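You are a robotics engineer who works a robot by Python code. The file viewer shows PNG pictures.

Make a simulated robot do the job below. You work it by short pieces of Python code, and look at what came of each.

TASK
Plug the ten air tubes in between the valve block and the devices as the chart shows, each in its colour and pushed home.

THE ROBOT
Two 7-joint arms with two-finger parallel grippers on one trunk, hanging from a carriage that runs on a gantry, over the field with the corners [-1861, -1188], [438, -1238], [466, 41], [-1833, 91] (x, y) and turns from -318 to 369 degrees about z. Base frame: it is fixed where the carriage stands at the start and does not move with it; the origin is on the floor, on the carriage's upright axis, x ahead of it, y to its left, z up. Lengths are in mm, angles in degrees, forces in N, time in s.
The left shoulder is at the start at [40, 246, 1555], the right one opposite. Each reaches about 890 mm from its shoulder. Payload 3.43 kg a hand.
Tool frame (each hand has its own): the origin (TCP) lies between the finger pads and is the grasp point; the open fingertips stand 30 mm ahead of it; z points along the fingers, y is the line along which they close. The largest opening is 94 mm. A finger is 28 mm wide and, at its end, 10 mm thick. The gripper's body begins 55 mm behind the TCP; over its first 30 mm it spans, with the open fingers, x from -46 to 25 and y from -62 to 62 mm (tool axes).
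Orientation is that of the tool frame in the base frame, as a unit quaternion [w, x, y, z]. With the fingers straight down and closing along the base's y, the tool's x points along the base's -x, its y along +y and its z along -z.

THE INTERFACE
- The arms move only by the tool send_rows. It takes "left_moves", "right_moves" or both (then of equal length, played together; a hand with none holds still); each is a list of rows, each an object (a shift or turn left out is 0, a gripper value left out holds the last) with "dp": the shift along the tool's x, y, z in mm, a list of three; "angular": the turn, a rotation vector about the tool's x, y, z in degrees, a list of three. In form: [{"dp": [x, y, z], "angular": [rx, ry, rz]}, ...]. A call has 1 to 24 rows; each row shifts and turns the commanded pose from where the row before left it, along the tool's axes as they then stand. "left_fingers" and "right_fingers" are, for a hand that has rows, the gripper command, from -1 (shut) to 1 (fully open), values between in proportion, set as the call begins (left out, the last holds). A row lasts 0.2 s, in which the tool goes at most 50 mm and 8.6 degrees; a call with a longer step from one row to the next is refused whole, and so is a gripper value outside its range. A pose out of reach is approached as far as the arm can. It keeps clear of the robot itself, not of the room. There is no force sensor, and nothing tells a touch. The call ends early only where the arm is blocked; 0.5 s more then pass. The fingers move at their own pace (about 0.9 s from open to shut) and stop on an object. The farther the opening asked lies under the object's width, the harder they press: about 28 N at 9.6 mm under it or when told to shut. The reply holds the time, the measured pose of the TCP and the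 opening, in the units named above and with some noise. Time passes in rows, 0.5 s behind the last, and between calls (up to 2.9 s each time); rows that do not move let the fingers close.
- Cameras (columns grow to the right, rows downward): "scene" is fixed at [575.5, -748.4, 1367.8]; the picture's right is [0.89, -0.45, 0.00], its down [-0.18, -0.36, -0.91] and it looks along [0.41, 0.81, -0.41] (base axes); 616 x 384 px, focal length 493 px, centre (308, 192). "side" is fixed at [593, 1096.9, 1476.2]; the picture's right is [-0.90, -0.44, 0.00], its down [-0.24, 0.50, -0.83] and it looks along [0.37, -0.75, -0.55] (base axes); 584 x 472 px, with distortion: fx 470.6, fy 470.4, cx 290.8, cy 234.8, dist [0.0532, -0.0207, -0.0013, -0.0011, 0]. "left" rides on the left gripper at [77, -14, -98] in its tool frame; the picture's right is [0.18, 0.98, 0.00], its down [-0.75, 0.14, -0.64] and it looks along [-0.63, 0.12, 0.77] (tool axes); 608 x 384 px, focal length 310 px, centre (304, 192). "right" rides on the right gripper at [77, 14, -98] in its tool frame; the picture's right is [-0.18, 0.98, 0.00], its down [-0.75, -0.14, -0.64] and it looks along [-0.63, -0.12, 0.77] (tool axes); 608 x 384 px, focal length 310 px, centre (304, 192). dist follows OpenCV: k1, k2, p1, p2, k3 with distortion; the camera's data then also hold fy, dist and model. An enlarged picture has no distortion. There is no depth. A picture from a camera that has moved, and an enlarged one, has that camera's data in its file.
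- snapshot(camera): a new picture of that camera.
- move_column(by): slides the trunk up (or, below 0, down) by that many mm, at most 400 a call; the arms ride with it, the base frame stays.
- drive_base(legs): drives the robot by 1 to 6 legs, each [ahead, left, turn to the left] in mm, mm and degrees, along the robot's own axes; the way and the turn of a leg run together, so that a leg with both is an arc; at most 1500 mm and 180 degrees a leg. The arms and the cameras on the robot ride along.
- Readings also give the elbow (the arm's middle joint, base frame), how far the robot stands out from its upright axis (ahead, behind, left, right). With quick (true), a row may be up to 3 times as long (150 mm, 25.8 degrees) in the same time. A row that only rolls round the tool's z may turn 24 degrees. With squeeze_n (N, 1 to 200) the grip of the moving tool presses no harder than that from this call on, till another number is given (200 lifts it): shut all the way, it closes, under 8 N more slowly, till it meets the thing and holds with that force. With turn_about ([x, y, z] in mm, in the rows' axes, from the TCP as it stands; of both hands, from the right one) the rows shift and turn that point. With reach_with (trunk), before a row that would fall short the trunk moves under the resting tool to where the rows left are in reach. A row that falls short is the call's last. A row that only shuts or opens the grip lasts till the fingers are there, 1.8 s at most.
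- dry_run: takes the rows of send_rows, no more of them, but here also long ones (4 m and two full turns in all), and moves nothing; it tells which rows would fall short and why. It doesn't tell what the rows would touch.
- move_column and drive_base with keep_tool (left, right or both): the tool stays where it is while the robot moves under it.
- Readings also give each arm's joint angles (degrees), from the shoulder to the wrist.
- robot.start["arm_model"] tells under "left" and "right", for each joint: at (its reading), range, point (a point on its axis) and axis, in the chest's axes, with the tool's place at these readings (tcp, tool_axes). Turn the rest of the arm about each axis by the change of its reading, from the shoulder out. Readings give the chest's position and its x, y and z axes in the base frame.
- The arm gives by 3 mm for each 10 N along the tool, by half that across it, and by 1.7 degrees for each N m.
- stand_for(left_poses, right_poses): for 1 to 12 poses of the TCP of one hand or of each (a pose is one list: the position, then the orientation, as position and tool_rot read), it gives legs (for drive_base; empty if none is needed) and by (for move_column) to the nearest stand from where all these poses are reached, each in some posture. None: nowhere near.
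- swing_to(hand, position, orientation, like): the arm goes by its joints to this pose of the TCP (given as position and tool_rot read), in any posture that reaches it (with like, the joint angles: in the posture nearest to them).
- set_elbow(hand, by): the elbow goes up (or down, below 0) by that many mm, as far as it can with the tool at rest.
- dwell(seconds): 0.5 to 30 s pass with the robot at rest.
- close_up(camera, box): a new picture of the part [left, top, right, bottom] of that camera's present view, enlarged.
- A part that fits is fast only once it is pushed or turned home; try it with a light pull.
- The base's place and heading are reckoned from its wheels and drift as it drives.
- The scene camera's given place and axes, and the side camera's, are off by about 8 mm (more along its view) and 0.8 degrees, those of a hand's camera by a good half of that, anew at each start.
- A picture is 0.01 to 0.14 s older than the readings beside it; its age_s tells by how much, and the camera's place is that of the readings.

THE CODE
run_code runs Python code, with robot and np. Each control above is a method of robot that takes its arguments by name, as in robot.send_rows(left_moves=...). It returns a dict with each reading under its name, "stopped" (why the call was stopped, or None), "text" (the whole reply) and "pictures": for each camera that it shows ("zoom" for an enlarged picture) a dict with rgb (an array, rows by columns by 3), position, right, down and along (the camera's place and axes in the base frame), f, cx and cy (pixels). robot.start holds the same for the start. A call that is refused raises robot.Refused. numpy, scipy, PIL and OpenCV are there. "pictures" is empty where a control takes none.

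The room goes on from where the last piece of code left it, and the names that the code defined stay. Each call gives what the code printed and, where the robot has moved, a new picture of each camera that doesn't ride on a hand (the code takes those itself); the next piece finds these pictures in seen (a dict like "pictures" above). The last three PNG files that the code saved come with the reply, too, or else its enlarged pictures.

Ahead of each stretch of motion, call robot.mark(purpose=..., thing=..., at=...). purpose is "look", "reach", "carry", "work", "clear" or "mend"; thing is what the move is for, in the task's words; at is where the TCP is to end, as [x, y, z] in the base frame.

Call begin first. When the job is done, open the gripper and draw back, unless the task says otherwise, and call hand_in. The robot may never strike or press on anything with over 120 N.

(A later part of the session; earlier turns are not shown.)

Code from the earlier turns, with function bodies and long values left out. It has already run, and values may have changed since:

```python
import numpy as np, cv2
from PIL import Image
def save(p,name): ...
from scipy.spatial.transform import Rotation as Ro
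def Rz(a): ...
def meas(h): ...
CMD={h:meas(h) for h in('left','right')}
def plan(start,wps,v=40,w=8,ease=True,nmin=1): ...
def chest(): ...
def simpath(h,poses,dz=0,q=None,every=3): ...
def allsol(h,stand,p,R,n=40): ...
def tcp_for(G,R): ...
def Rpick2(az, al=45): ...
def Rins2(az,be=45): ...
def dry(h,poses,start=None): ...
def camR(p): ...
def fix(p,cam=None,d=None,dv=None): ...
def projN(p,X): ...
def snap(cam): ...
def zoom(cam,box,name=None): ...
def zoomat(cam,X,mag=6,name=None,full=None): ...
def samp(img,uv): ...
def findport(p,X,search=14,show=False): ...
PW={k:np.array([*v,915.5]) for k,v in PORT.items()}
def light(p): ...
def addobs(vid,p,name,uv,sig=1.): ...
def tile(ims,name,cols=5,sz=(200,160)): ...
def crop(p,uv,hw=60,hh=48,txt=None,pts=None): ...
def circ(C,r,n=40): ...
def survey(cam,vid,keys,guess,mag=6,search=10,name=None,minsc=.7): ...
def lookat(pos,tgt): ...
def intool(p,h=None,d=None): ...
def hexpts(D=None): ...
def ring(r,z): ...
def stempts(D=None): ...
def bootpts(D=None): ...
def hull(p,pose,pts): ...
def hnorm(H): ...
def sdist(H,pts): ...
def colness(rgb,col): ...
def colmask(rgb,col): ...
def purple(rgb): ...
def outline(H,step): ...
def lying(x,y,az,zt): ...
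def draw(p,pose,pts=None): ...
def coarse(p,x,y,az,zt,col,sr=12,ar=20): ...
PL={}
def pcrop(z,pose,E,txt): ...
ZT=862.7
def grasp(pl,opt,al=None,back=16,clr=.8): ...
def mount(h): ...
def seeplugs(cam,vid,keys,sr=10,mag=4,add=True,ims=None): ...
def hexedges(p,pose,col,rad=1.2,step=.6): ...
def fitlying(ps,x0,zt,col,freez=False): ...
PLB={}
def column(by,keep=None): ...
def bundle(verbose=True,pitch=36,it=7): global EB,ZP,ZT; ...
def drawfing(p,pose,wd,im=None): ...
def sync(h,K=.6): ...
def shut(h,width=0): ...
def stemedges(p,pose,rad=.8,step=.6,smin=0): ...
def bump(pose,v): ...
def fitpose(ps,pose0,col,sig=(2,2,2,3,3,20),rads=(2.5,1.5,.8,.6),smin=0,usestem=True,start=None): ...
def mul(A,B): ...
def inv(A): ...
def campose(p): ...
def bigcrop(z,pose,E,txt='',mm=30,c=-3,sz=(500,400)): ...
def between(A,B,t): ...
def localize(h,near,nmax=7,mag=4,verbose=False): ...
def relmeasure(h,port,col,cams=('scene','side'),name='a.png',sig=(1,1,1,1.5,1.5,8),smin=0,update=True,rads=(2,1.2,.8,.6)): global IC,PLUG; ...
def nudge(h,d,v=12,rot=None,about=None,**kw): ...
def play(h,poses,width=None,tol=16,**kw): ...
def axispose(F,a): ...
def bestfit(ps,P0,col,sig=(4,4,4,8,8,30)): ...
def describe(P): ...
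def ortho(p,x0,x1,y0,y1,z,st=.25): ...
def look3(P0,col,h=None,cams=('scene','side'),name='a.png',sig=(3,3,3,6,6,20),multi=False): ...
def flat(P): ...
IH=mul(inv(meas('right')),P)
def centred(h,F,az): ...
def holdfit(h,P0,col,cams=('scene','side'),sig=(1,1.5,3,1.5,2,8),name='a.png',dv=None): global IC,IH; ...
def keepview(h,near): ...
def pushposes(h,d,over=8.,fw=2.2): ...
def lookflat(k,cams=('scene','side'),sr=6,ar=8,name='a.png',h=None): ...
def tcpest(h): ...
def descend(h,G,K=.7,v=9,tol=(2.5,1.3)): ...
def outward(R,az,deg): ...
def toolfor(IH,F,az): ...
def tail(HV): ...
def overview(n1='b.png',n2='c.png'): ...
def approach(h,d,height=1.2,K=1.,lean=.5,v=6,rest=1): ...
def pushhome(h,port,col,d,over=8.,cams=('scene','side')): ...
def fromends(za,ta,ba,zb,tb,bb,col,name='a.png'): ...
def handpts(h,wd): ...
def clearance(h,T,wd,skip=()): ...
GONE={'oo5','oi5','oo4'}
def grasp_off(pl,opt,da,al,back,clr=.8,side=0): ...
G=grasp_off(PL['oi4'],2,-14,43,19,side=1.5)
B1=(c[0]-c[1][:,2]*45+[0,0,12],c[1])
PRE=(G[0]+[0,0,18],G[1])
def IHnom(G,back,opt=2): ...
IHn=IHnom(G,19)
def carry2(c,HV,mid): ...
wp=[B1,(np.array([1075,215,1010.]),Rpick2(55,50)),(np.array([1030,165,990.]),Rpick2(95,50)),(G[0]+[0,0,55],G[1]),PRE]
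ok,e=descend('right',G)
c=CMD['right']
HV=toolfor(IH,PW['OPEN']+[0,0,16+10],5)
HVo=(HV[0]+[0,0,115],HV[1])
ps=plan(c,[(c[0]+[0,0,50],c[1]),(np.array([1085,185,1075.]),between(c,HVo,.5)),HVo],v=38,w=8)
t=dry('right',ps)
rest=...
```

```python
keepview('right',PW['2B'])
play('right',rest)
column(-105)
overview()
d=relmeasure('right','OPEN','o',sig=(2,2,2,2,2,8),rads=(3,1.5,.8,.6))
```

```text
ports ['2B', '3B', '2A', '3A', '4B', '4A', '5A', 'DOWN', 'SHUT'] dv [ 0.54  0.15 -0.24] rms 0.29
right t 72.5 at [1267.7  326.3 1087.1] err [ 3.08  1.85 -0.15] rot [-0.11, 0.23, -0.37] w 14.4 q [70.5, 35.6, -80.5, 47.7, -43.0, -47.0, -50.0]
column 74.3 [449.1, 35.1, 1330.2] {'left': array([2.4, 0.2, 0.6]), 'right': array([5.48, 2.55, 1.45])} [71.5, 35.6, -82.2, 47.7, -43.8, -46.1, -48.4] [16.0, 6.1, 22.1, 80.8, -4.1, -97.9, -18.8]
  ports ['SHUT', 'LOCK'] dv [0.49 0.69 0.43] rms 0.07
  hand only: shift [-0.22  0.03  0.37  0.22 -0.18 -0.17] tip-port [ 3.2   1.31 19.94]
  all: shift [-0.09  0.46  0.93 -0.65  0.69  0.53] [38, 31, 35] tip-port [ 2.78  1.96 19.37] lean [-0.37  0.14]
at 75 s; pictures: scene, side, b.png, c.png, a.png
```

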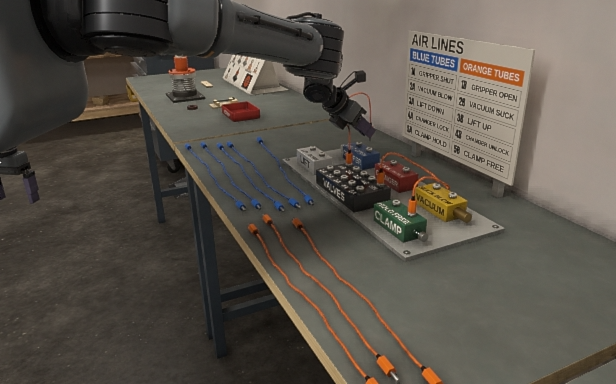

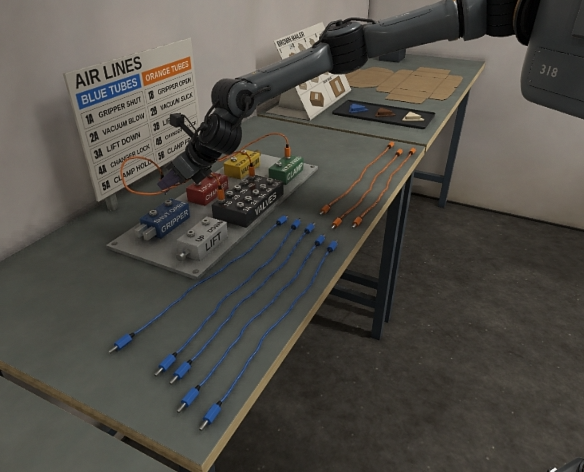

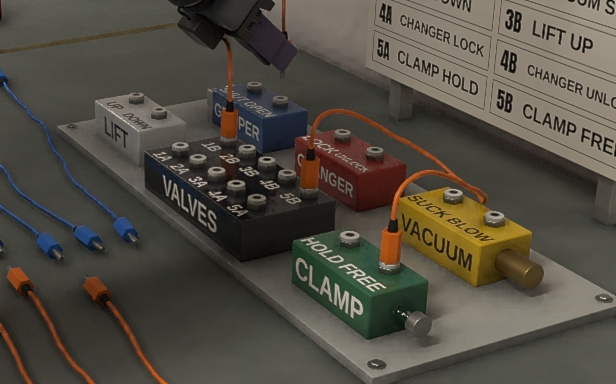

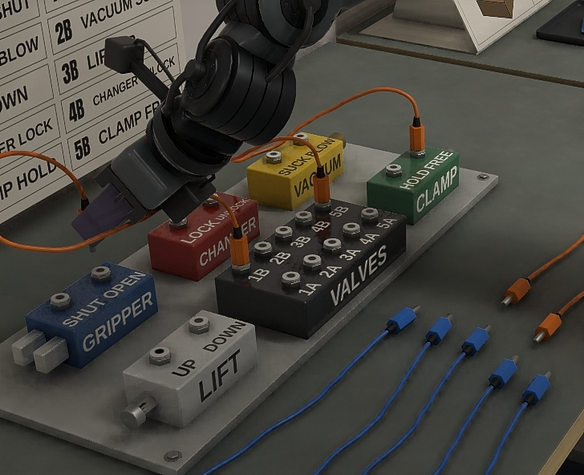

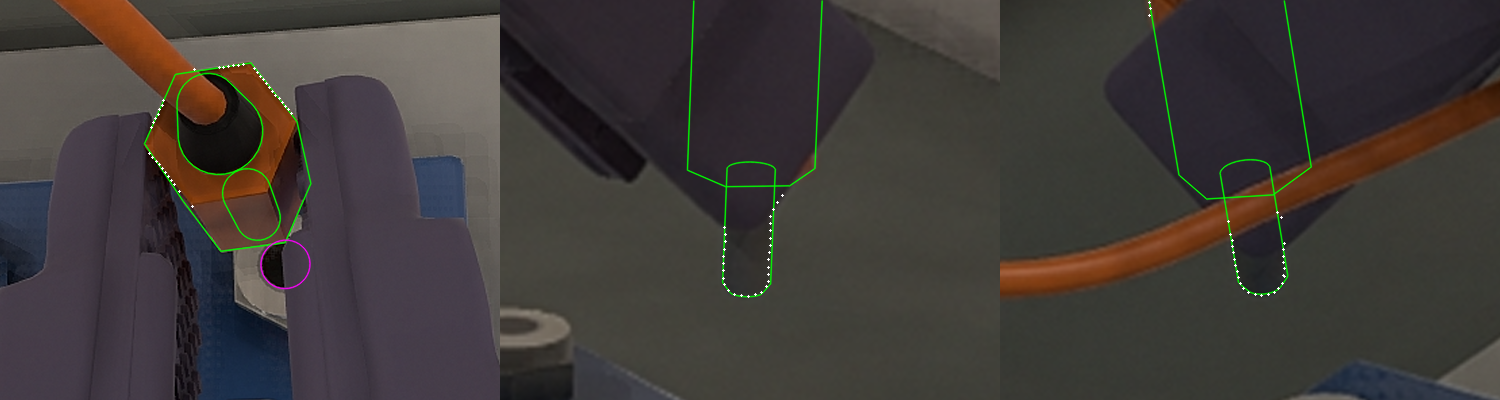

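```python
m=meas('right');print(clearance('right',(m[0]+[-d[0],-d[1],-d[2]-16],m[1]),26))
robot.mark(purpose='work',thing='push orange air tube into GRIPPER OPEN',at=(m[0]+[-d[0],-d[1],-d[2]-16]).round(1).tolist())
approach('right',d,height=2,v=8)
d=relmeasure('right','OPEN','o')
```

```text
tip- 10 gripper; finger- 29 gripper; tip+ 10 gripper; finger+ 29 gripper; body 29 1B; box 39 1B; wrist 50 1B; camera 130 1B
right t 76.1 at [1266.8  324.7  963. ] err [ 5.11  2.15 -1.81] rot [0.2, -0.3, -0.28] w 14.4 q [69.9, 35.3, -83.6, 47.5, -40.7, -46.1, -48.3]
  ports ['SHUT', 'LOCK'] dv [-0.26  1.41 -0.42] rms 0.05
  hand only: shift [-0.14 -0.55 -0.32  0.97 -0.25 -0.72] tip-port [ 0.89 -0.8   0.77]
  all: shift [-0.02 -0.28  0.03  0.39  0.39 -0.11] [37, 31, 27] tip-port [ 0.56 -0.38  0.41] lean [ 0.02 -0.09]
at 76 s; pictures: scene, side, a.png
```

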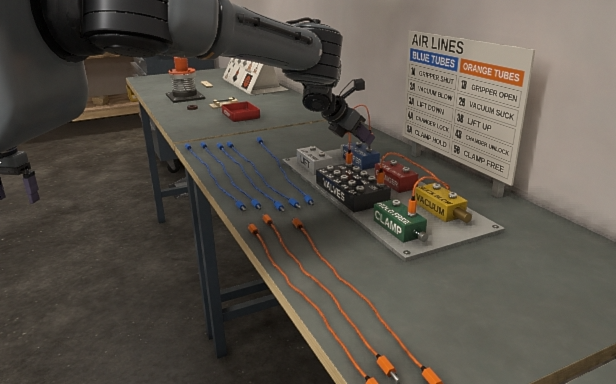

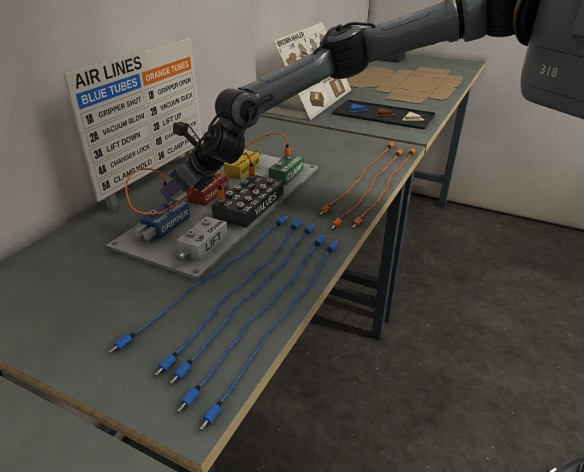

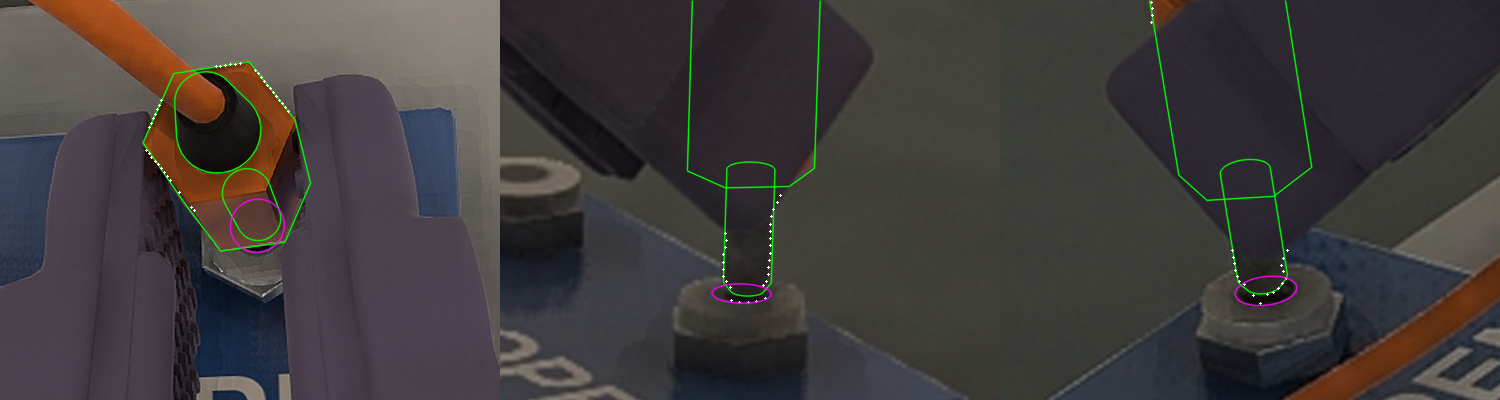

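```python
d=pushhome('right','OPEN','o',d)
```

```text
right t 77.1 at [1265.3  323.9  957.2] err [ 4.12  1.01 -0.2 ] rot [0.21, -0.35, -0.28] w 14.4 q [69.4, 34.8, -83.9, 46.8, -39.9, -45.9, -48.5]
  entered: asked 7.4 went 5.7
  ports ['SHUT', 'LOCK'] dv [ 0.17  1.49 -0.49] rms 0.06
  hand only: shift [-0.02 -0.35 -0.48  0.7  -0.49 -0.53] tip-port [ 0.21 -0.86 -4.77]
  all: shift [-0.16 -0.28 -0.15  0.62 -0.53 -0.73] [35, 5, 9] tip-port [ 0.36 -0.76 -5.1 ] lean [ 0.65 -0.67]
right t 78.2 at [1267.   325.4  946.1] err [5.82 2.51 7.6 ] rot [-0.1, -0.57, -0.42] w 14.4 q [68.6, 33.5, -84.6, 44.5, -38.0, -45.3, -49.4]
  ports ['SHUT', 'LOCK'] dv [ 1.34  1.08 -0.31] rms 0.04
  hand only: shift [ 0.5  -0.79 -1.12  1.88  0.74 -1.04] tip-port [  0.24  -1.2  -15.52]
  all: shift [ 0.38 -0.78 -0.53  2.    1.   -1.5 ] [45, 5, 9] tip-port [  0.3   -1.23 -16.11] lean [-0.55 -2.48]
right t 79.1 at [1267.5  325.1  946.4] err [ 6.32  2.21 -2.3 ] rot [-0.05, -0.1, -0.01] w 14.4 q [68.8, 34.1, -84.4, 45.1, -38.3, -44.5, -49.6]
  ports ['SHUT', 'LOCK'] dv [-0.94  0.92  1.49] rms 0.03
  hand only: shift [ 0.48 -0.07  0.13  0.39  1.57 -0.7 ] tip-port [ -0.08  -0.2  -16.52]
  all: shift [ 0.56 -0.11 -0.25  0.4   1.39 -0.68] [51, 4, 9] tip-port [ -0.1   -0.24 -16.14] lean [-1.56 -0.63]
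HOME OPEN
at 79 s; pictures: scene, side, a.png
```

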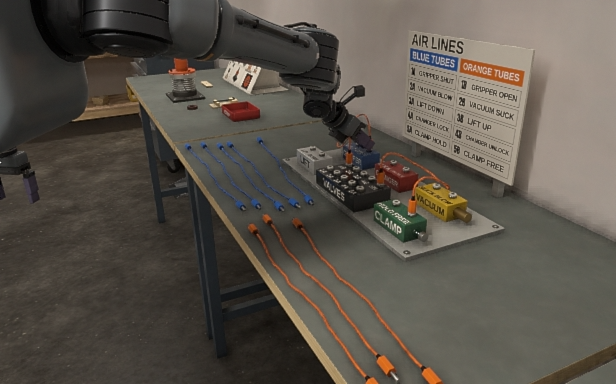

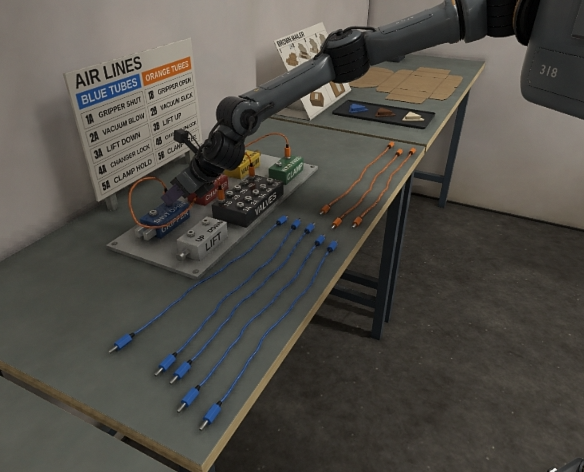

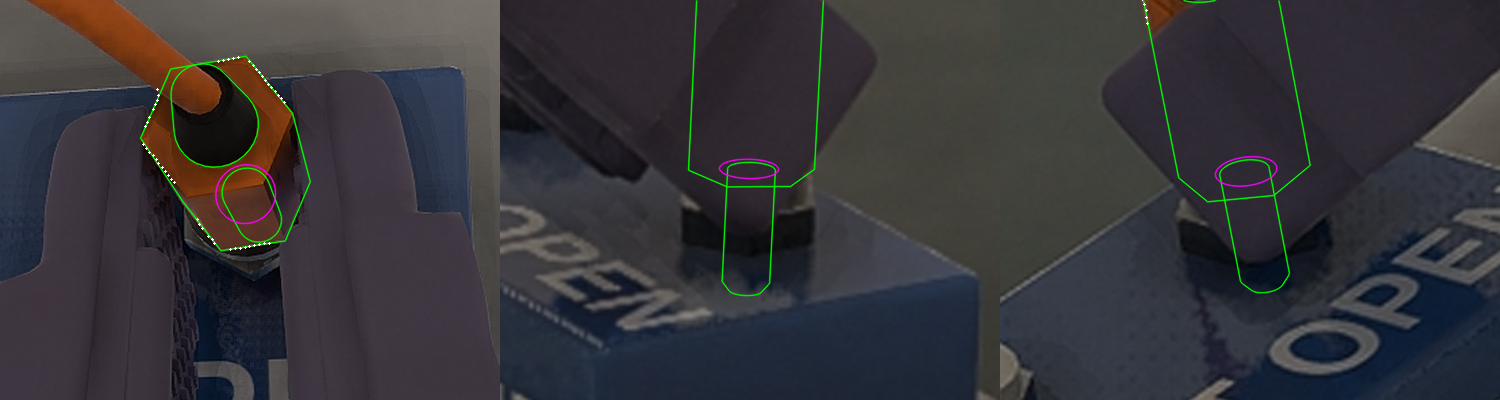

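```python
def release(h,port,back=45,up=12,wd=26):
    c=CMD[h];B=(c[0]-c[1][:,2]*back+[0,0,up],c[1])
    robot.mark(purpose='clear',thing='plug in '+port,at=B[0].round(1).tolist());shut(h,wd);return B
def resync(h,K=.8):
    e=tcpest(h)-CMD[h][0];p,R=meas(h);Rc=CMD[h][1]
    CMD[h]=(CMD[h][0]+K*e,Ro.from_rotvec(.4*Ro.from_matrix(R@Rc.T).as_rotvec()).as_matrix()@Rc)
B=release('right','GRIPPER OPEN',back=40,up=5)
play('right',plan(CMD['right'],[B],v=25))
G=grasp(PL['oo3'],1,al=60,back=16,clr=.8)
robot.mark(purpose='reach',thing='third orange air tube, outer plug',at=G[0].round(1).tolist())
column(130);resync('right')
def seated(k,col,cams=('scene','side')):
    ps=[fix(zoomat(c,PW[k]+[0,0,12],6)) for c in cams];best=None
    for ro in(0,15,30,45):
        P0=(PW[k].copy(),Rz(ro)@np.diag([1.,-1,-1]));P,v,sd,E=fitpose(ps,P0,col,sig=(.5,.5,3,2,2,10),usestem=False,rads=(2,1.2,.8))
        sc=sum(np.sum(np.exp(-(sdist(hull(p,P,hexpts()),e)/.6)**2)) for p,e in zip(ps,E) if len(e))
        if best is None or sc>best[0]: best=(sc,P,E,sd)
    sc,P,E,sd=best;print(k,'face above collar %.2f (sd %.2f)'%(P[0][2]-ZP,sd[2]),'xy',(P[0]-PW[k])[:2],'lean',np.degrees(P[1][:2,2]))
    return [bigcrop(z,P,e,k,c=-10,mm=34,sz=(300,300))[0] for z,e in zip(ps,E)]
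tile(sum([seated(k,'o') for k in('5B','FREE','1B','OPEN')],[]),'a.png',4,(300,300));overview()
```

```text
grip 79.9 25.7 [ 4.92  0.01 -1.  ]
right t 81.0 at [1237.3  321.3  979.8] err [ 5.49  0.94 -0.93] rot [0.06, -0.1, 0.03] w 25.7 q [69.6, 39.2, -80.7, 58.2, -47.4, -51.6, -42.9]
column 83.2 [448.3, 33.3, 1459.0] {'left': array([ 0.8,  0.3, -1.2]), 'right': array([ 5.59,  0.54, -0.53])} [70.2, 39.1, -81.7, 58.2, -47.8, -51.1, -42.0] [16.1, 6.0, 22.7, 80.7, -6.2, -97.9, -17.2]
5B face above collar 0.07 (sd 0.14) xy [0.18 0.02] lean [-1.13 -0.54]
FREE face above collar 0.12 (sd 0.12) xy [0.22 0.04] lean [-1.36 -0.02]
1B face above collar 0.05 (sd 0.12) xy [0.11 0.03] lean [-0.8  -0.06]
OPEN face above collar -0.05 (sd 0.13) xy [0.23 0.16] lean [-1.31 -0.22]
at 83 s; pictures: scene, side, a.png, b.png, c.png
```

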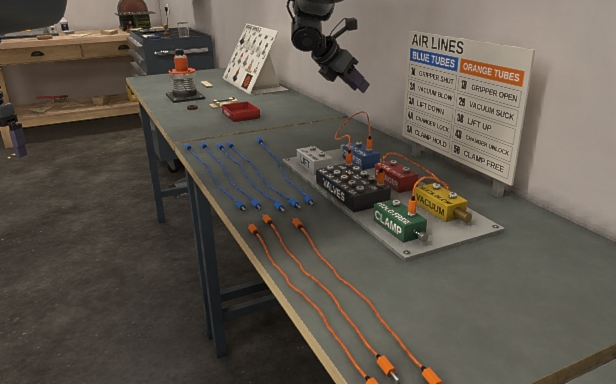

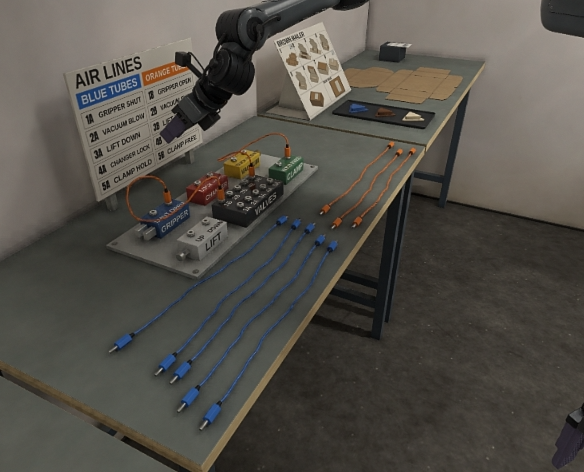

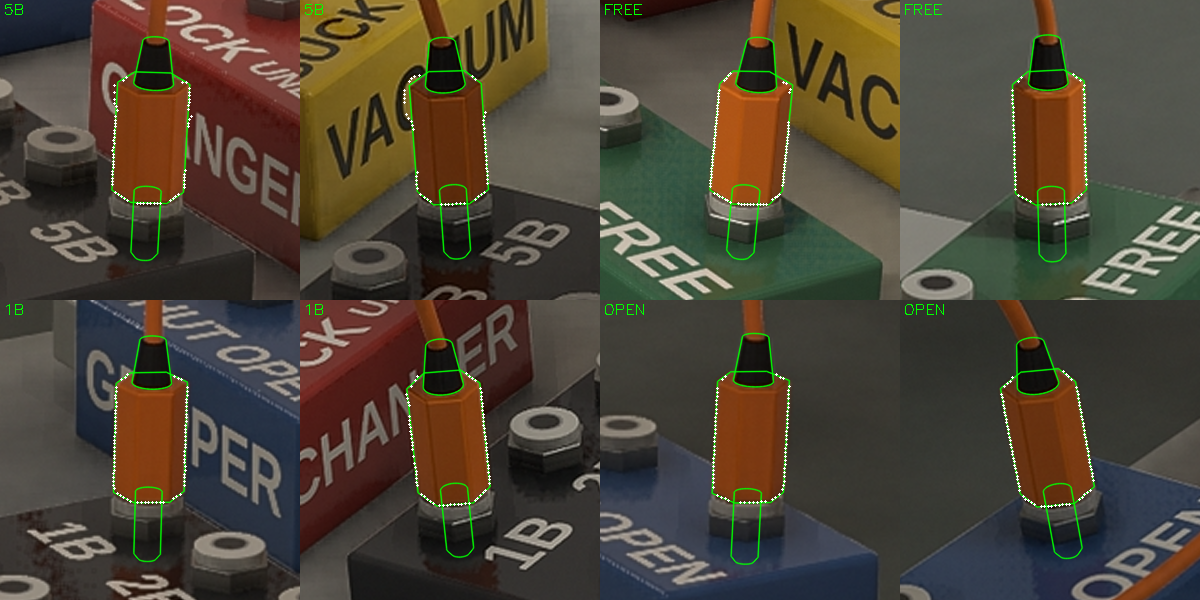

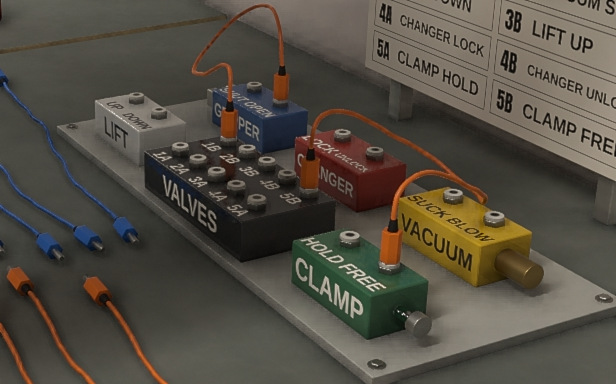

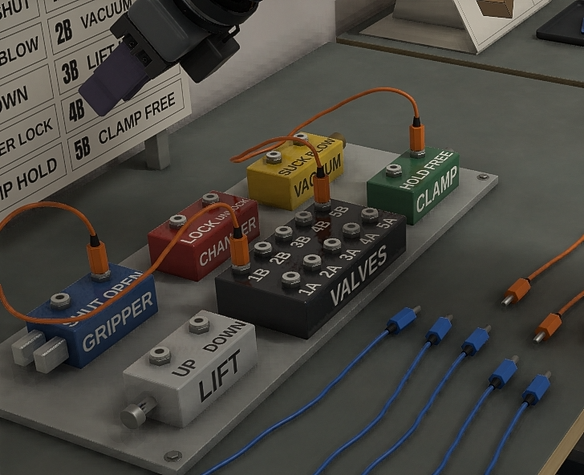

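```python
lookflat('oo3',cams=('side',));PL['oo3']=PLB['oo3'].copy()
G=grasp(PL['oo3'],1,al=60,back=16,clr=.8);PRE=(G[0]+[0,0,18],G[1]);c=CMD['right']
print(clearance('right',G,26,skip=('oo3',)))
def first_ok(h,cands,extra=[],v=44,w=8.2):
    for i,wp in enumerate(cands):
        ps=plan(CMD[h],wp,v=v,w=w);t=dry(h,ps+extra);print(i,len(ps),t)
        if 'every row' in t: return ps
cands=[[(np.array([x,0,1070.]),between(c,G,t)),(np.array([x-85,-250,990.]),between(c,G,t2)),(G[0]+[3,6,45],G[1]),PRE] for x,t,t2 in[(1080,.35,.8),(1100,.3,.7),(1130,.25,.6)]]
ps=first_ok('right',cands,[G])
if ps:
    play('right',ps+[ps[-1]]);P=look3(lying(*PL['oo3'],ZT),'o','right',cams=('side',),sig=(.3,.3,.3,1,.3,3));save(snap('right'),'b.png')
```

```text
side [ 935.36 -383.15  -93.9 ] 0.79
oo3 [ 935.57 -383.16  -93.67  859.71] moved [ 0.21 -0.01  0.23] 0.27
tip- 53 oo2; finger- 15 table; tip+ 17 oo2; finger+ 12 oo2; body 28 oo2; box 16 table; wrist 52 table; camera 128 oo2
0 19 every row is in reach
right t 88.6 at [ 936.2 -348.   903.8] err [-1.54  0.25 -1.84] rot [-0.13, 0.01, -0.31] w 25.7 q [-42.9, 31.3, 15.2, 87.8, -4.1, -99.2, -35.4]
front [ 936.93 -383.25  864.38] h 4.7 az -94.0 pitch -0.0 roll 0.0
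  hand camera sees it off by [-1.23 -0.81  1.91]
at 89 s; pictures: scene, side, a.png, b.png
```

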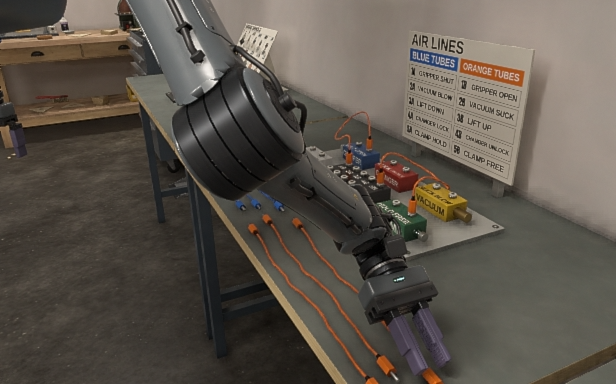

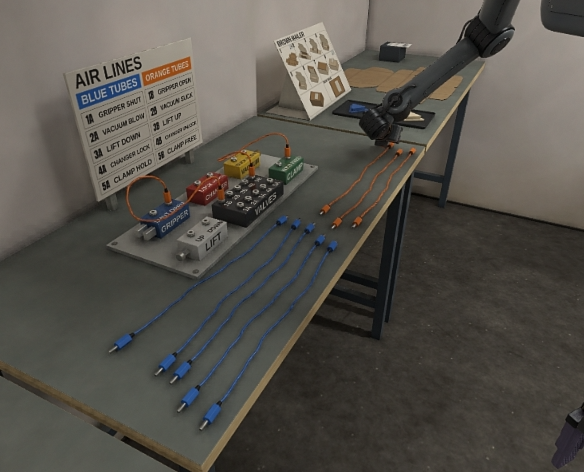

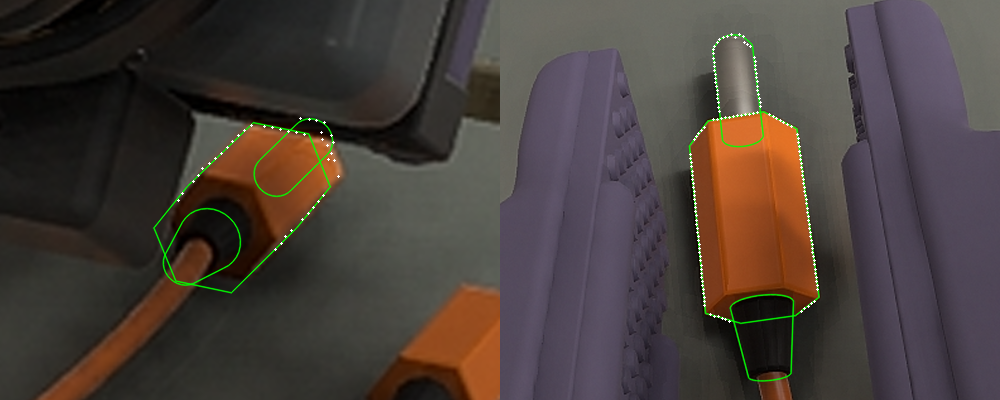

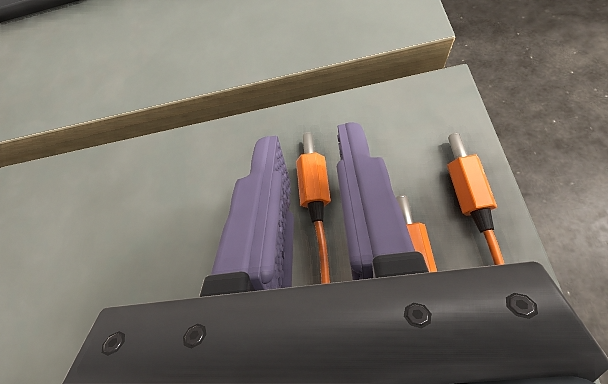

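```python
ok,e=descend('right',G)
if ok:
    shut('right');GONE.add('oo3')
    P=holdfit('right',centred('right',lying(*PL['oo3'],ZT)[0],PL['oo3'][2]),'o',cams=(),sig=(.3,1.5,2,1.5,.3,5))
```

```text
right t 89.7 at [ 937.6 -347.1  888.2] err [-0.14  1.15  0.56] rot [-0.09, -0.01, -0.02] w 25.7 q [-40.4, 31.8, 13.0, 83.9, -4.1, -97.4, -34.6]
  off: along -1.1 side 0.1 up 1.2
grip 90.4 14.5 [-0.14  1.15  0.46]
front [ 935.07 -383.56  868.69] h 9.0 az -93.9 pitch 0.0 roll 1.0
  hand view off by [-0.01  0.    0.01 -0.    0.1   0.21]
  in tool [ 1.39  0.04 41.36] [ 0.5  -0.    0.87] 29.94196409025473
at 90 s; pictures: scene, side, a.png
```

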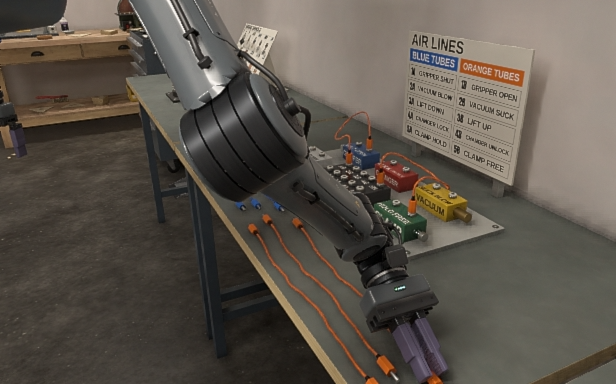

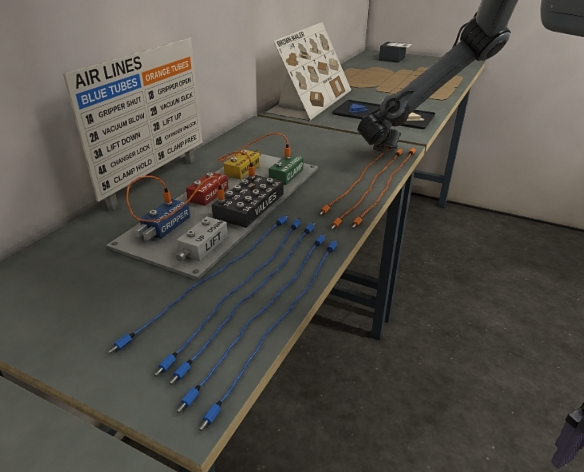

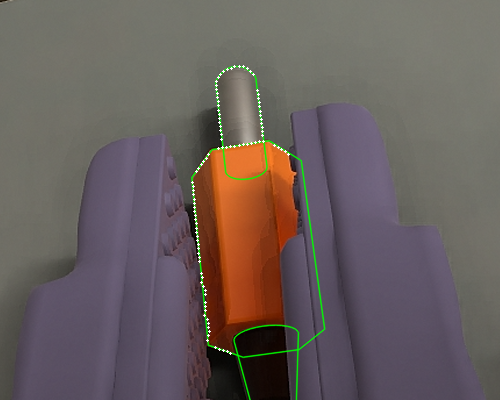

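```python
IH=(IH[0]+[-1.5,0,0],IH[1])
c=CMD['right'];HV=toolfor(IH,PW['3B']+[0,0,16+10],0)
def tail(HV,s=1): return [(HV[0]+[-12,-10*s,40],HV[1]),(HV[0]+[0,0,14],HV[1]),HV]
cands=[[(c[0]+[4,10,35],c[1]),(np.array([x1,-200,1000.]),outward(between(c,HV,.5),-10,dl)),(np.array([x1+15,-45,1020.]),outward(between(c,HV,.9),0,dl/2)),(np.array([1085,110,1025.]),HV[1])]+tail(HV) for x1,dl in[(1005,10),(1005,20),(1035,15)]]
ps=first_ok('right',cands)
if ps:
    robot.mark(purpose='carry',thing='orange air tube to valve port 3B',at=(HV[0]-[0,0,26]).round(1).tolist())
    play('right',ps+[ps[-1]]*2);overview()
    d=relmeasure('right','3B','o',sig=(2,2,2,2,2,8),rads=(3,1.5,.8,.6))
```

```text
0 23 every row is in reach
right t 93.5 at [1015.2 -108.7 1017. ] err [1.99 1.77 2.33] rot [-0.18, -0.05, -0.19] w 14.5 q [-27.5, 4.4, 31.8, 122.7, 20.3, -87.2, -12.3]
right t 96.0 at [1166.7  186.2  980.4] err [4.6  0.16 0.64] rot [-0.01, 0.03, 0.02] w 14.5 q [15.1, 12.3, 3.5, 77.0, 32.6, -69.5, 15.3]
  ports ['3B', '2B', '4B', '4A', '5A', 'SUCK', 'BLOW'] dv [-0.73  0.04  0.35] rms 0.70
  hand only: shift [-0.52 -0.35  0.29 -0.49  0.8   1.27] tip-port [ 4.76  0.8  10.46]
  all: shift [-0.31 -0.33  0.16 -0.38  0.6   1.31] [72, 49, 42] tip-port [ 4.6   0.79 10.59] lean [-0.47  0.25]
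at 96 s; pictures: scene, side, b.png, c.png, a.png
```

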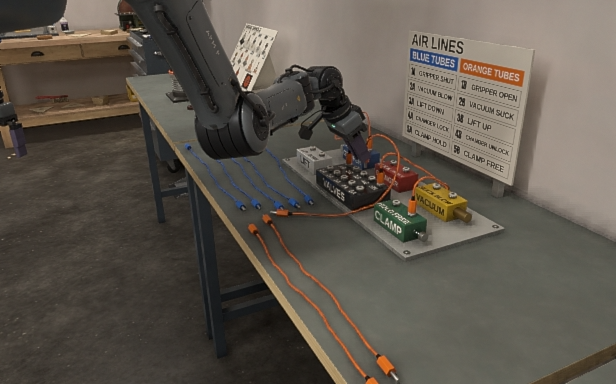

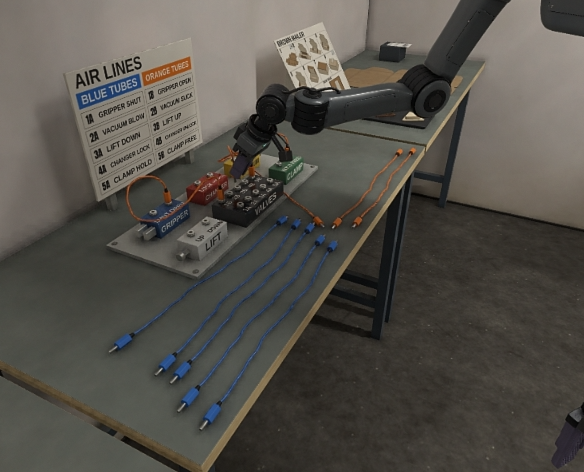

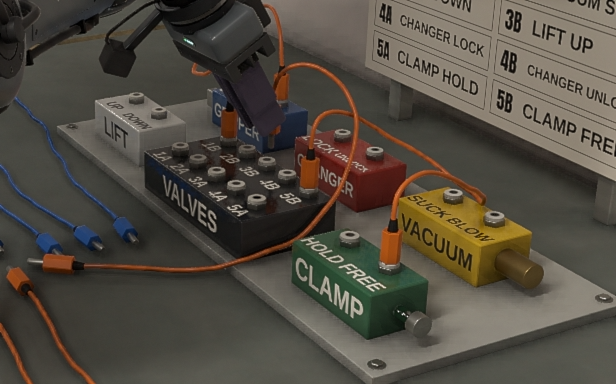

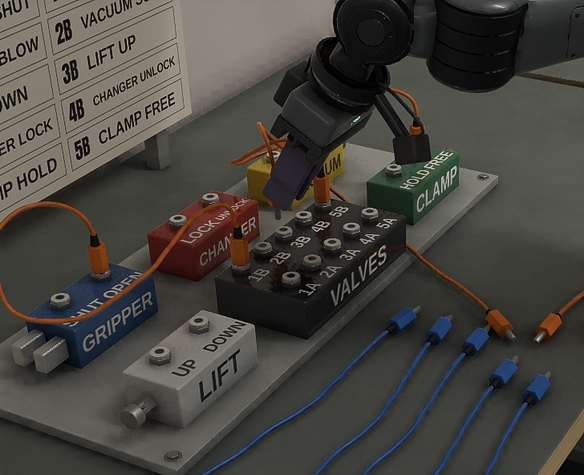

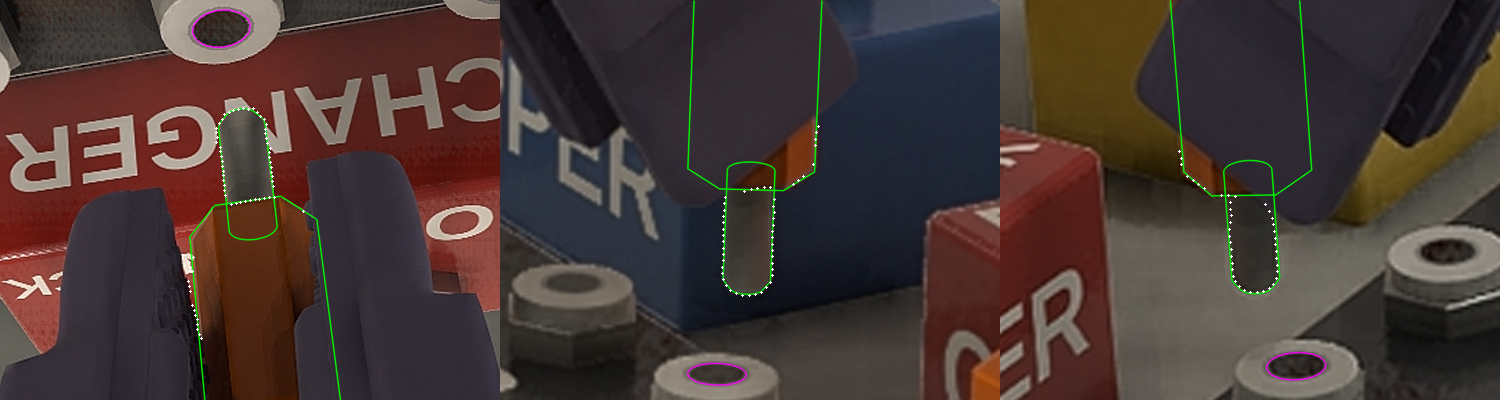

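```python
def plugin(h,port,col,d,thing,cams=('scene','side'),tol=.95):
    m=meas(h);robot.mark(purpose='work',thing=thing,at=(m[0]+[-d[0],-d[1],-d[2]-16]).round(1).tolist())
    for i in range(3):
        approach(h,d,height=1.8 if i==0 else min(1.2,max(d[2],.5)),v=6,K=1 if i==0 else .9,lean=.5 if i==0 else 0)
        d=relmeasure(h,port,col,cams=cams)
        if np.hypot(d[0],d[1])<tol: break
    else: print('NOT ALIGNED');return d
    return pushhome(h,port,col,d,cams=cams)
d=plugin('right','3B','o',d,'push orange air tube into valve port 3B')
za=fix(zoom('scene',[235,170,338,234],'b.png'));zb=fix(zoom('side',[270,175,367,254],'c.png'))
```

```text
right t 96.9 at [1159.8  186.4  970.6] err [ 2.52  1.04 -0.28] rot [0.03, 0.27, -0.12] w 14.5 q [14.3, 11.7, 3.4, 76.6, 32.5, -68.3, 15.7]
  ports ['2B', '4B', '3A', '2A', '4A', '5A', 'SHUT'] dv [-1.38  0.11 -0.67] rms 0.65
  hand only: shift [-0.36  0.07  0.31 -0.05  1.35 -3.51] tip-port [-1.82  0.73 -0.28]
  all: shift [-0.11  0.09  0.12  0.1   0.8  -2.98] [76, 52, 43] tip-port [-1.92  0.72 -0.09] lean [-1.33  0.21]
right t 97.6 at [1160.5  186.1  971.6] err [1.49 1.39 0.13] rot [0.03, 0.38, -0.12] w 14.5 q [14.4, 11.7, 3.5, 76.7, 32.5, -68.4, 15.6]
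  ports ['2B', '4B', '3A', '2A', '4A', '5A', 'SUCK'] dv [-0.79  0.84  0.52] rms 0.57
  hand only: shift [-0.58 -0.1   0.29 -0.25  0.08 -0.36] tip-port [-0.63  0.09  0.43]
  all: shift [ 0.11  0.01 -0.11 -0.07 -0.34  0.75] [75, 51, 41] tip-port [-1.2   0.14  0.85] lean [-0.99  0.22]
right t 98.3 at [1162.8  185.7  971.9] err [2.71 1.12 0.43] rot [0.03, 0.27, -0.12] w 14.5 q [14.5, 11.7, 3.7, 76.5, 32.3, -68.3, 15.6]
  ports ['2B', '4B', '3A', '4A', '5A', 'SUCK', 'BLOW'] dv [-0.45 -0.19  0.71] rms 0.54
  hand only: shift [-0.58 -0.09  0.33 -0.2   0.33 -1.33] tip-port [ 0.67 -0.56  0.42]
  all: shift [-0.04 -0.04  0.01 -0.11  0.04 -0.86] [76, 50, 41] tip-port [ 0.22 -0.54  0.75] lean [-1.03  0.32]
right t 99.4 at [1161.   185.7  966.3] err [1.11 0.63 2.58] rot [0.22, -0.09, 0.05] w 14.5 q [14.2, 11.2, 4.1, 75.9, 31.8, -66.9, 15.8]
  entered: asked 7.8 went 6.2
  ports ['2B', '4B', '3A', '2A', '4A', '5A'] dv [-0.05  0.37 -0.88] rms 0.61
  hand only: shift [-1.06 -0.15  0.58 -0.88 -0.12 -1.22] tip-port [ 0.95  0.04 -5.47]
  all: shift [-0.01 -0.1  -0.12  0.22 -1.13  0.58] [31, 14, 11] tip-port [ 0.2  -0.24 -4.76] lean [0.43 0.25]
right t 100.7 at [1164.1  186.2  952.4] err [4.21 1.13 7.92] rot [0.23, -0.78, -0.42] w 14.4 q [14.6, 10.7, 4.1, 73.4, 31.6, -64.1, 16.7]
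  ports ['2B', '3A', '2A', '4A', '5A', '1A'] dv [0.55 0.1  0.26] rms 0.82
  hand only: shift [ 0.16 -0.12 -0.12  0.15 -0.04 -0.25] tip-port [  1.39   0.05 -16.37]
  all: shift [ 0.77 -0.05 -0.44  0.27  0.04 -0.55] [39, 12, 6] tip-port [  0.77   0.08 -16.05] lean [-0.03  0.25]
right t 101.4 at [1164.   185.9  952.7] err [ 4.11  0.83 -1.98] rot [0.25, -0.09, -0.06] w 14.4 q [14.6, 10.6, 4.8, 73.7, 30.9, -64.9, 16.3]
  ports ['2B', '3A', '2A', '4A', '5A', '1A'] dv [-0.65  0.02  0.25] rms 0.71
  hand only: shift [ 0.02  0.01 -0.11 -0.45 -0.29 -0.58] tip-port [  0.94   0.1  -16.37]
  all: shift [ 0.52  0.07 -0.4  -0.3  -0.42 -0.41] [39, 11, 8] tip-port [  0.48   0.11 -16.07] lean [-0.29  0.8 ]
HOME 3B
at 101 s; pictures: scene, side, a.png, b.png, c.png
```

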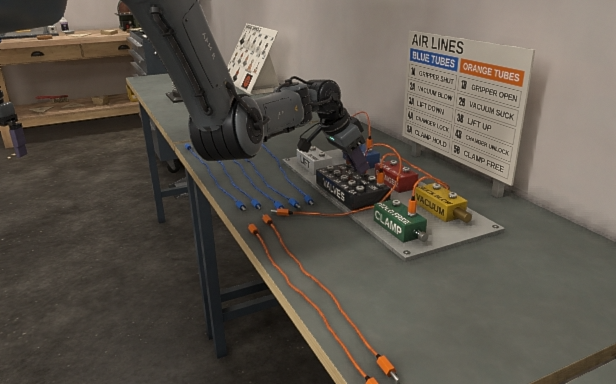

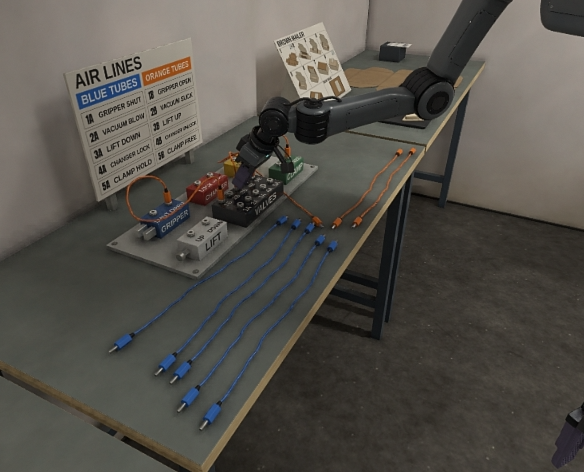

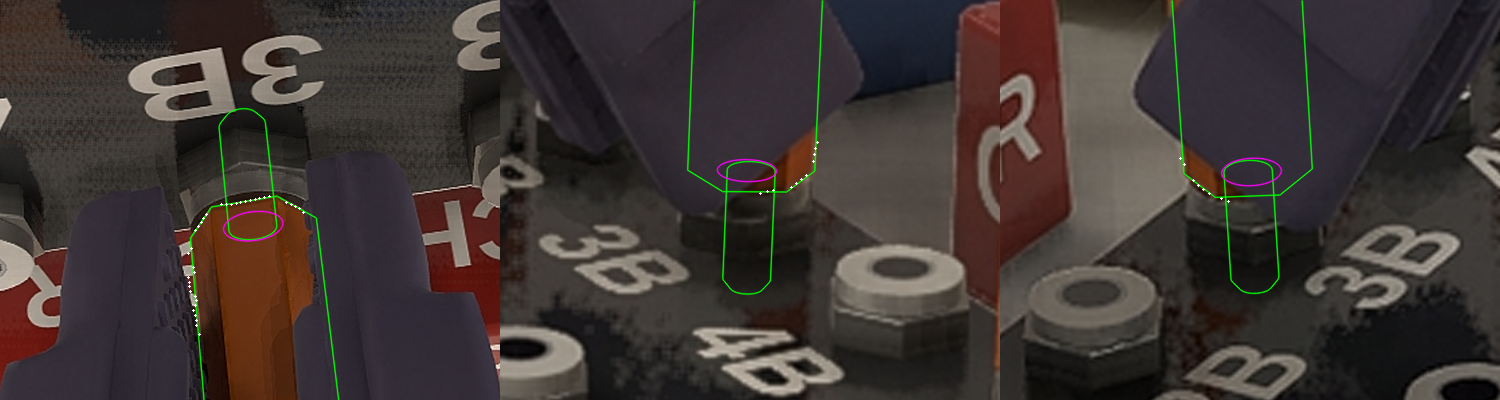

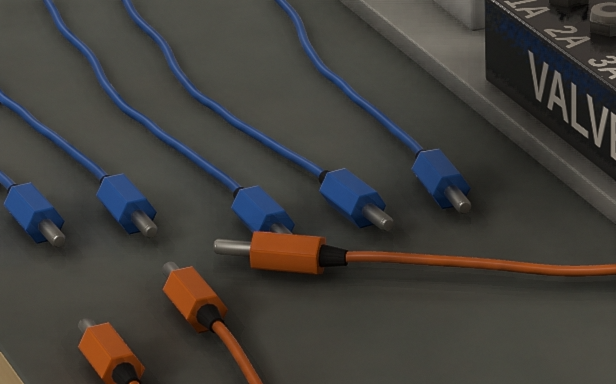

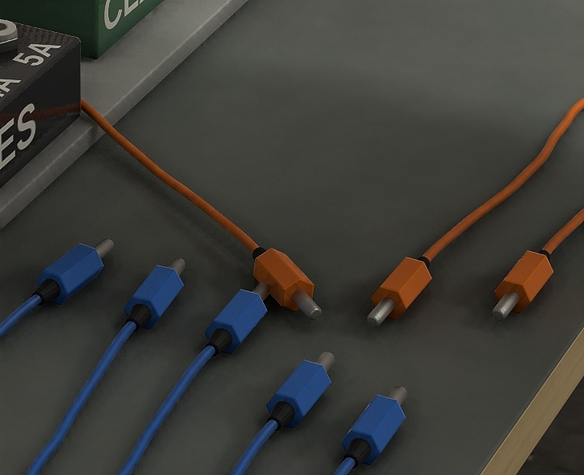

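```python
P=fromends(za,(215,246),(346,257),zb,(317,313),(258,253),'o');PL['oi3']=flat(P);GONE.discard('oi3')
for k in('bi4','bi3','bi2','oi2'): lookflat(k,name='b.png',sr=10,ar=20)
for da in(0,-10,-20):
  for back in(19,):
    G=grasp_off(PL['oi3'],2,da,45,back,side=0);print(da,clearance('right',G,24-da*.4,skip=('oi3',)))
def planview(x0,x1,y0,y1,T=None,wd=26,h='right',name='c.png',k=4):
    im=np.full((int((x1-x0)*k),int((y1-y0)*k),3),255,np.uint8);f=lambda X:np.c_[(y1-X[:,1])*k,(x1-X[:,0])*k].astype(np.int32)
    for nm,v in PL.items():
        if nm in GONE: continue
        F,R=lying(*v,ZT)
        for pts,cl in((hexpts(),(255,120,0) if nm[0]=='o' else(0,80,255)),(stempts(),(120,120,120)),(bootpts(),(0,0,0))): cv2.fillPoly(im,[cv2.convexHull(f(F+pts@R.T))],cl)
    if T is not None:
        for g in(-1,1):
            X=T[0]+np.array([[x,g*y,z] for x in np.linspace(-14,14,29) for y in(wd/2,wd/2+10) for z in np.linspace(0,30,31)])@T[1].T
            for hh,cl in((14,(200,150,255)),(10,(150,0,200))): cv2.polylines(im,[cv2.convexHull(f(X[X[:,2]<ZT+hh]))],True,cl,1)
    Image.fromarray(im).save(name)
planview(890,1050,110,250,grasp_off(PL['oi3'],2,-15,45,19),30)
```

```text
(array([941.18, 195.32, 868.07]), [0.10005451996077974, 0.10005451996084956]) (array([981.08, 163.1 , 867.89]), [0.14455046568260058, 0.1445504656823923])
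front [953.54 185.68 867.66] h 7.9 az 140.2 pitch 0.0 roll 25.5
  scene [1006.78  197.96  -87.84] 0.8
  side [1006.78  197.96  -87.84] 0.79
bi4 [1006.88  198.13  -86.84  859.61] moved [6.09 1.18 9.01] 0.46
  scene [968.36 200.16 -91.34] 0.7
  side [968.36 200.16 -91.34] 0.81
bi3 [968.64 200.22 -90.43 859.61] moved [0.28 0.06 0.91] 0.39
  scene [925.62 236.7  -91.36] 0.85
  side [925.62 236.7  -91.36] 0.83
bi2 [925.71 236.68 -91.41 859.63] moved [ 0.09 -0.02 -0.05] 0.23
  scene [919.25 173.62  87.37] 0.86
  side [919.25 173.62  87.37] 0.84
oi2 [919.08 173.65  87.87 859.67] moved [-0.17  0.03  0.5 ] 0.18
0 tip- -1 bi3; finger- 12 bi4; tip+ 16 oi2; finger+ 21 table; body 39 valve; box 80 bi4; wrist 40 valve; camera 17 plate
-10 tip- 3 bi3; finger- 12 bi4; tip+ 15 oi2; finger+ 21 table; body 42 valve; box 81 bi4; wrist 45 valve; camera 23 plate
-20 tip- 6 bi3; finger- 15 bi4; tip+ 13 oi2; finger+ 21 table; body 48 valve; box 83 bi4; wrist 54 valve; camera 25 table
at 101 s; pictures: a.png, b.png, c.png
```

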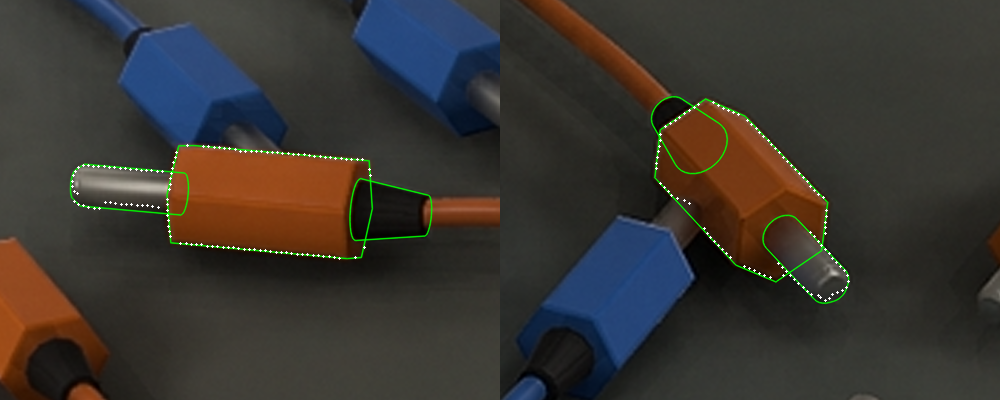

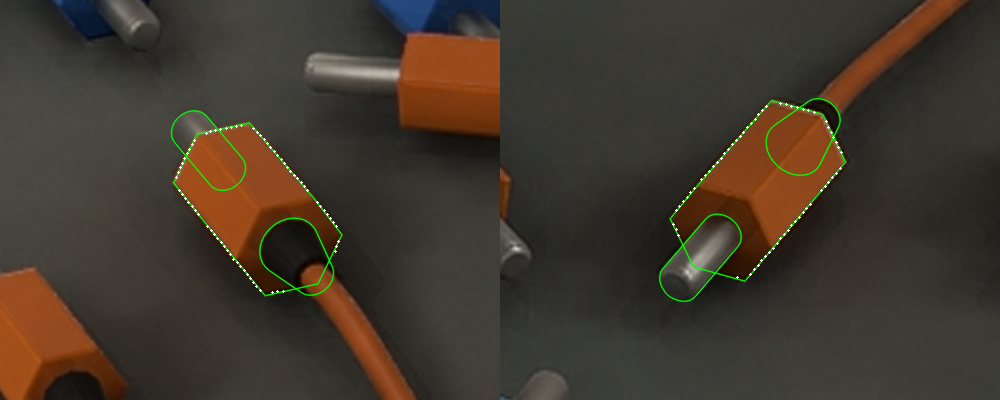

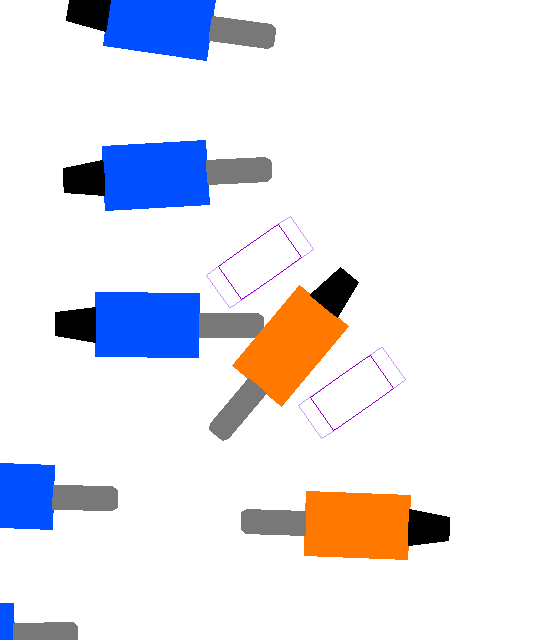

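```python
G=grasp_off(PL['oi3'],2,-16,45,22,side=0);print(clearance('right',G,30,skip=('oi3',)));IHn=IHnom(G,22)
c=CMD['right'];B1=(c[0]-c[1][:,2]*45+[0,0,12],c[1]);PRE=(G[0]+[0,0,20],G[1])
HVo=toolfor(IHn,PW['UP']+[0,0,16+10+115],15)
p2=plan(G,carry2(G,HVo,[1040,230,1075]),v=40,w=8)
ps=first_ok('right',[[B1,(np.array([1060,175,1015.]),Rpick2(50,52)),(np.array([1000,165,990.]),Rpick2(95,52)),(G[0]+[0,0,55],G[1]),PRE]],[G]+p2,v=38)
if ps:
    simpath('right',ps+[G]+p2,every=5)
    release('right','3B')
    robot.mark(purpose='reach',thing='third orange air tube, other plug',at=G[0].round(1).tolist())
    play('right',ps+[ps[-1]],width=30)
    P=look3(P,'o','right',cams=('scene','side'));overview()
```

```text
tip- 6 bi3; finger- 15 bi4; tip+ 16 oi2; finger+ 21 table; body 43 valve; box 83 bi4; wrist 48 valve; camera 25 table
0 20 every row is in reach
0 0.0 [ 13.  13.   2.  80.  34. -70.  17.] [ 791.  -46. 1145.]
5 0.0 [ -6.   6.  16. 104.  -3. -57.  15.] [ 698. -115. 1123.]
10 0.0 [-18.  23.  19. 105. -41. -26.  28.] [ 741. -219. 1157.]
15 0.0 [-10.  48.  -1.  91. -53.   3.  21.] [ 861. -241. 1230.]
20 0.0 [ 15.  51. -40.  68. -52.  18.   7.] [ 919. -168. 1247.]
25 0.0 [ 30.  66. -48.  97. -59.  -2.  16.] [ 967. -186. 1335.]
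30 0.0 [ 61.  55. -70.  92. -72. -28.   5.] [ 994.  -83. 1363.]
35 0.0 [ 71.  32. -84.  64. -55. -50. -33.] [ 965.   53. 1364.]
36 0.0 [ 70.  30. -84.  61. -50. -52. -39.] [ 958.   64. 1359.]
grip 102.4 26.5 [1.71 0.53 1.02]
right t 107.0 at [979.2 162.5 913.1] err [2.41 0.28 1.47] rot [0.14, -0.14, -0.42] w 29.6 q [7.4, 41.9, -11.9, 67.3, -69.5, 2.4, -3.6]
front [953.56 185.68 867.63] h 7.9 az 140.1 pitch -0.0 roll 25.7
  hand camera sees it off by [ 0.32  0.52 -0.26]
at 107 s; pictures: scene, side, a.png, b.png, c.png
```

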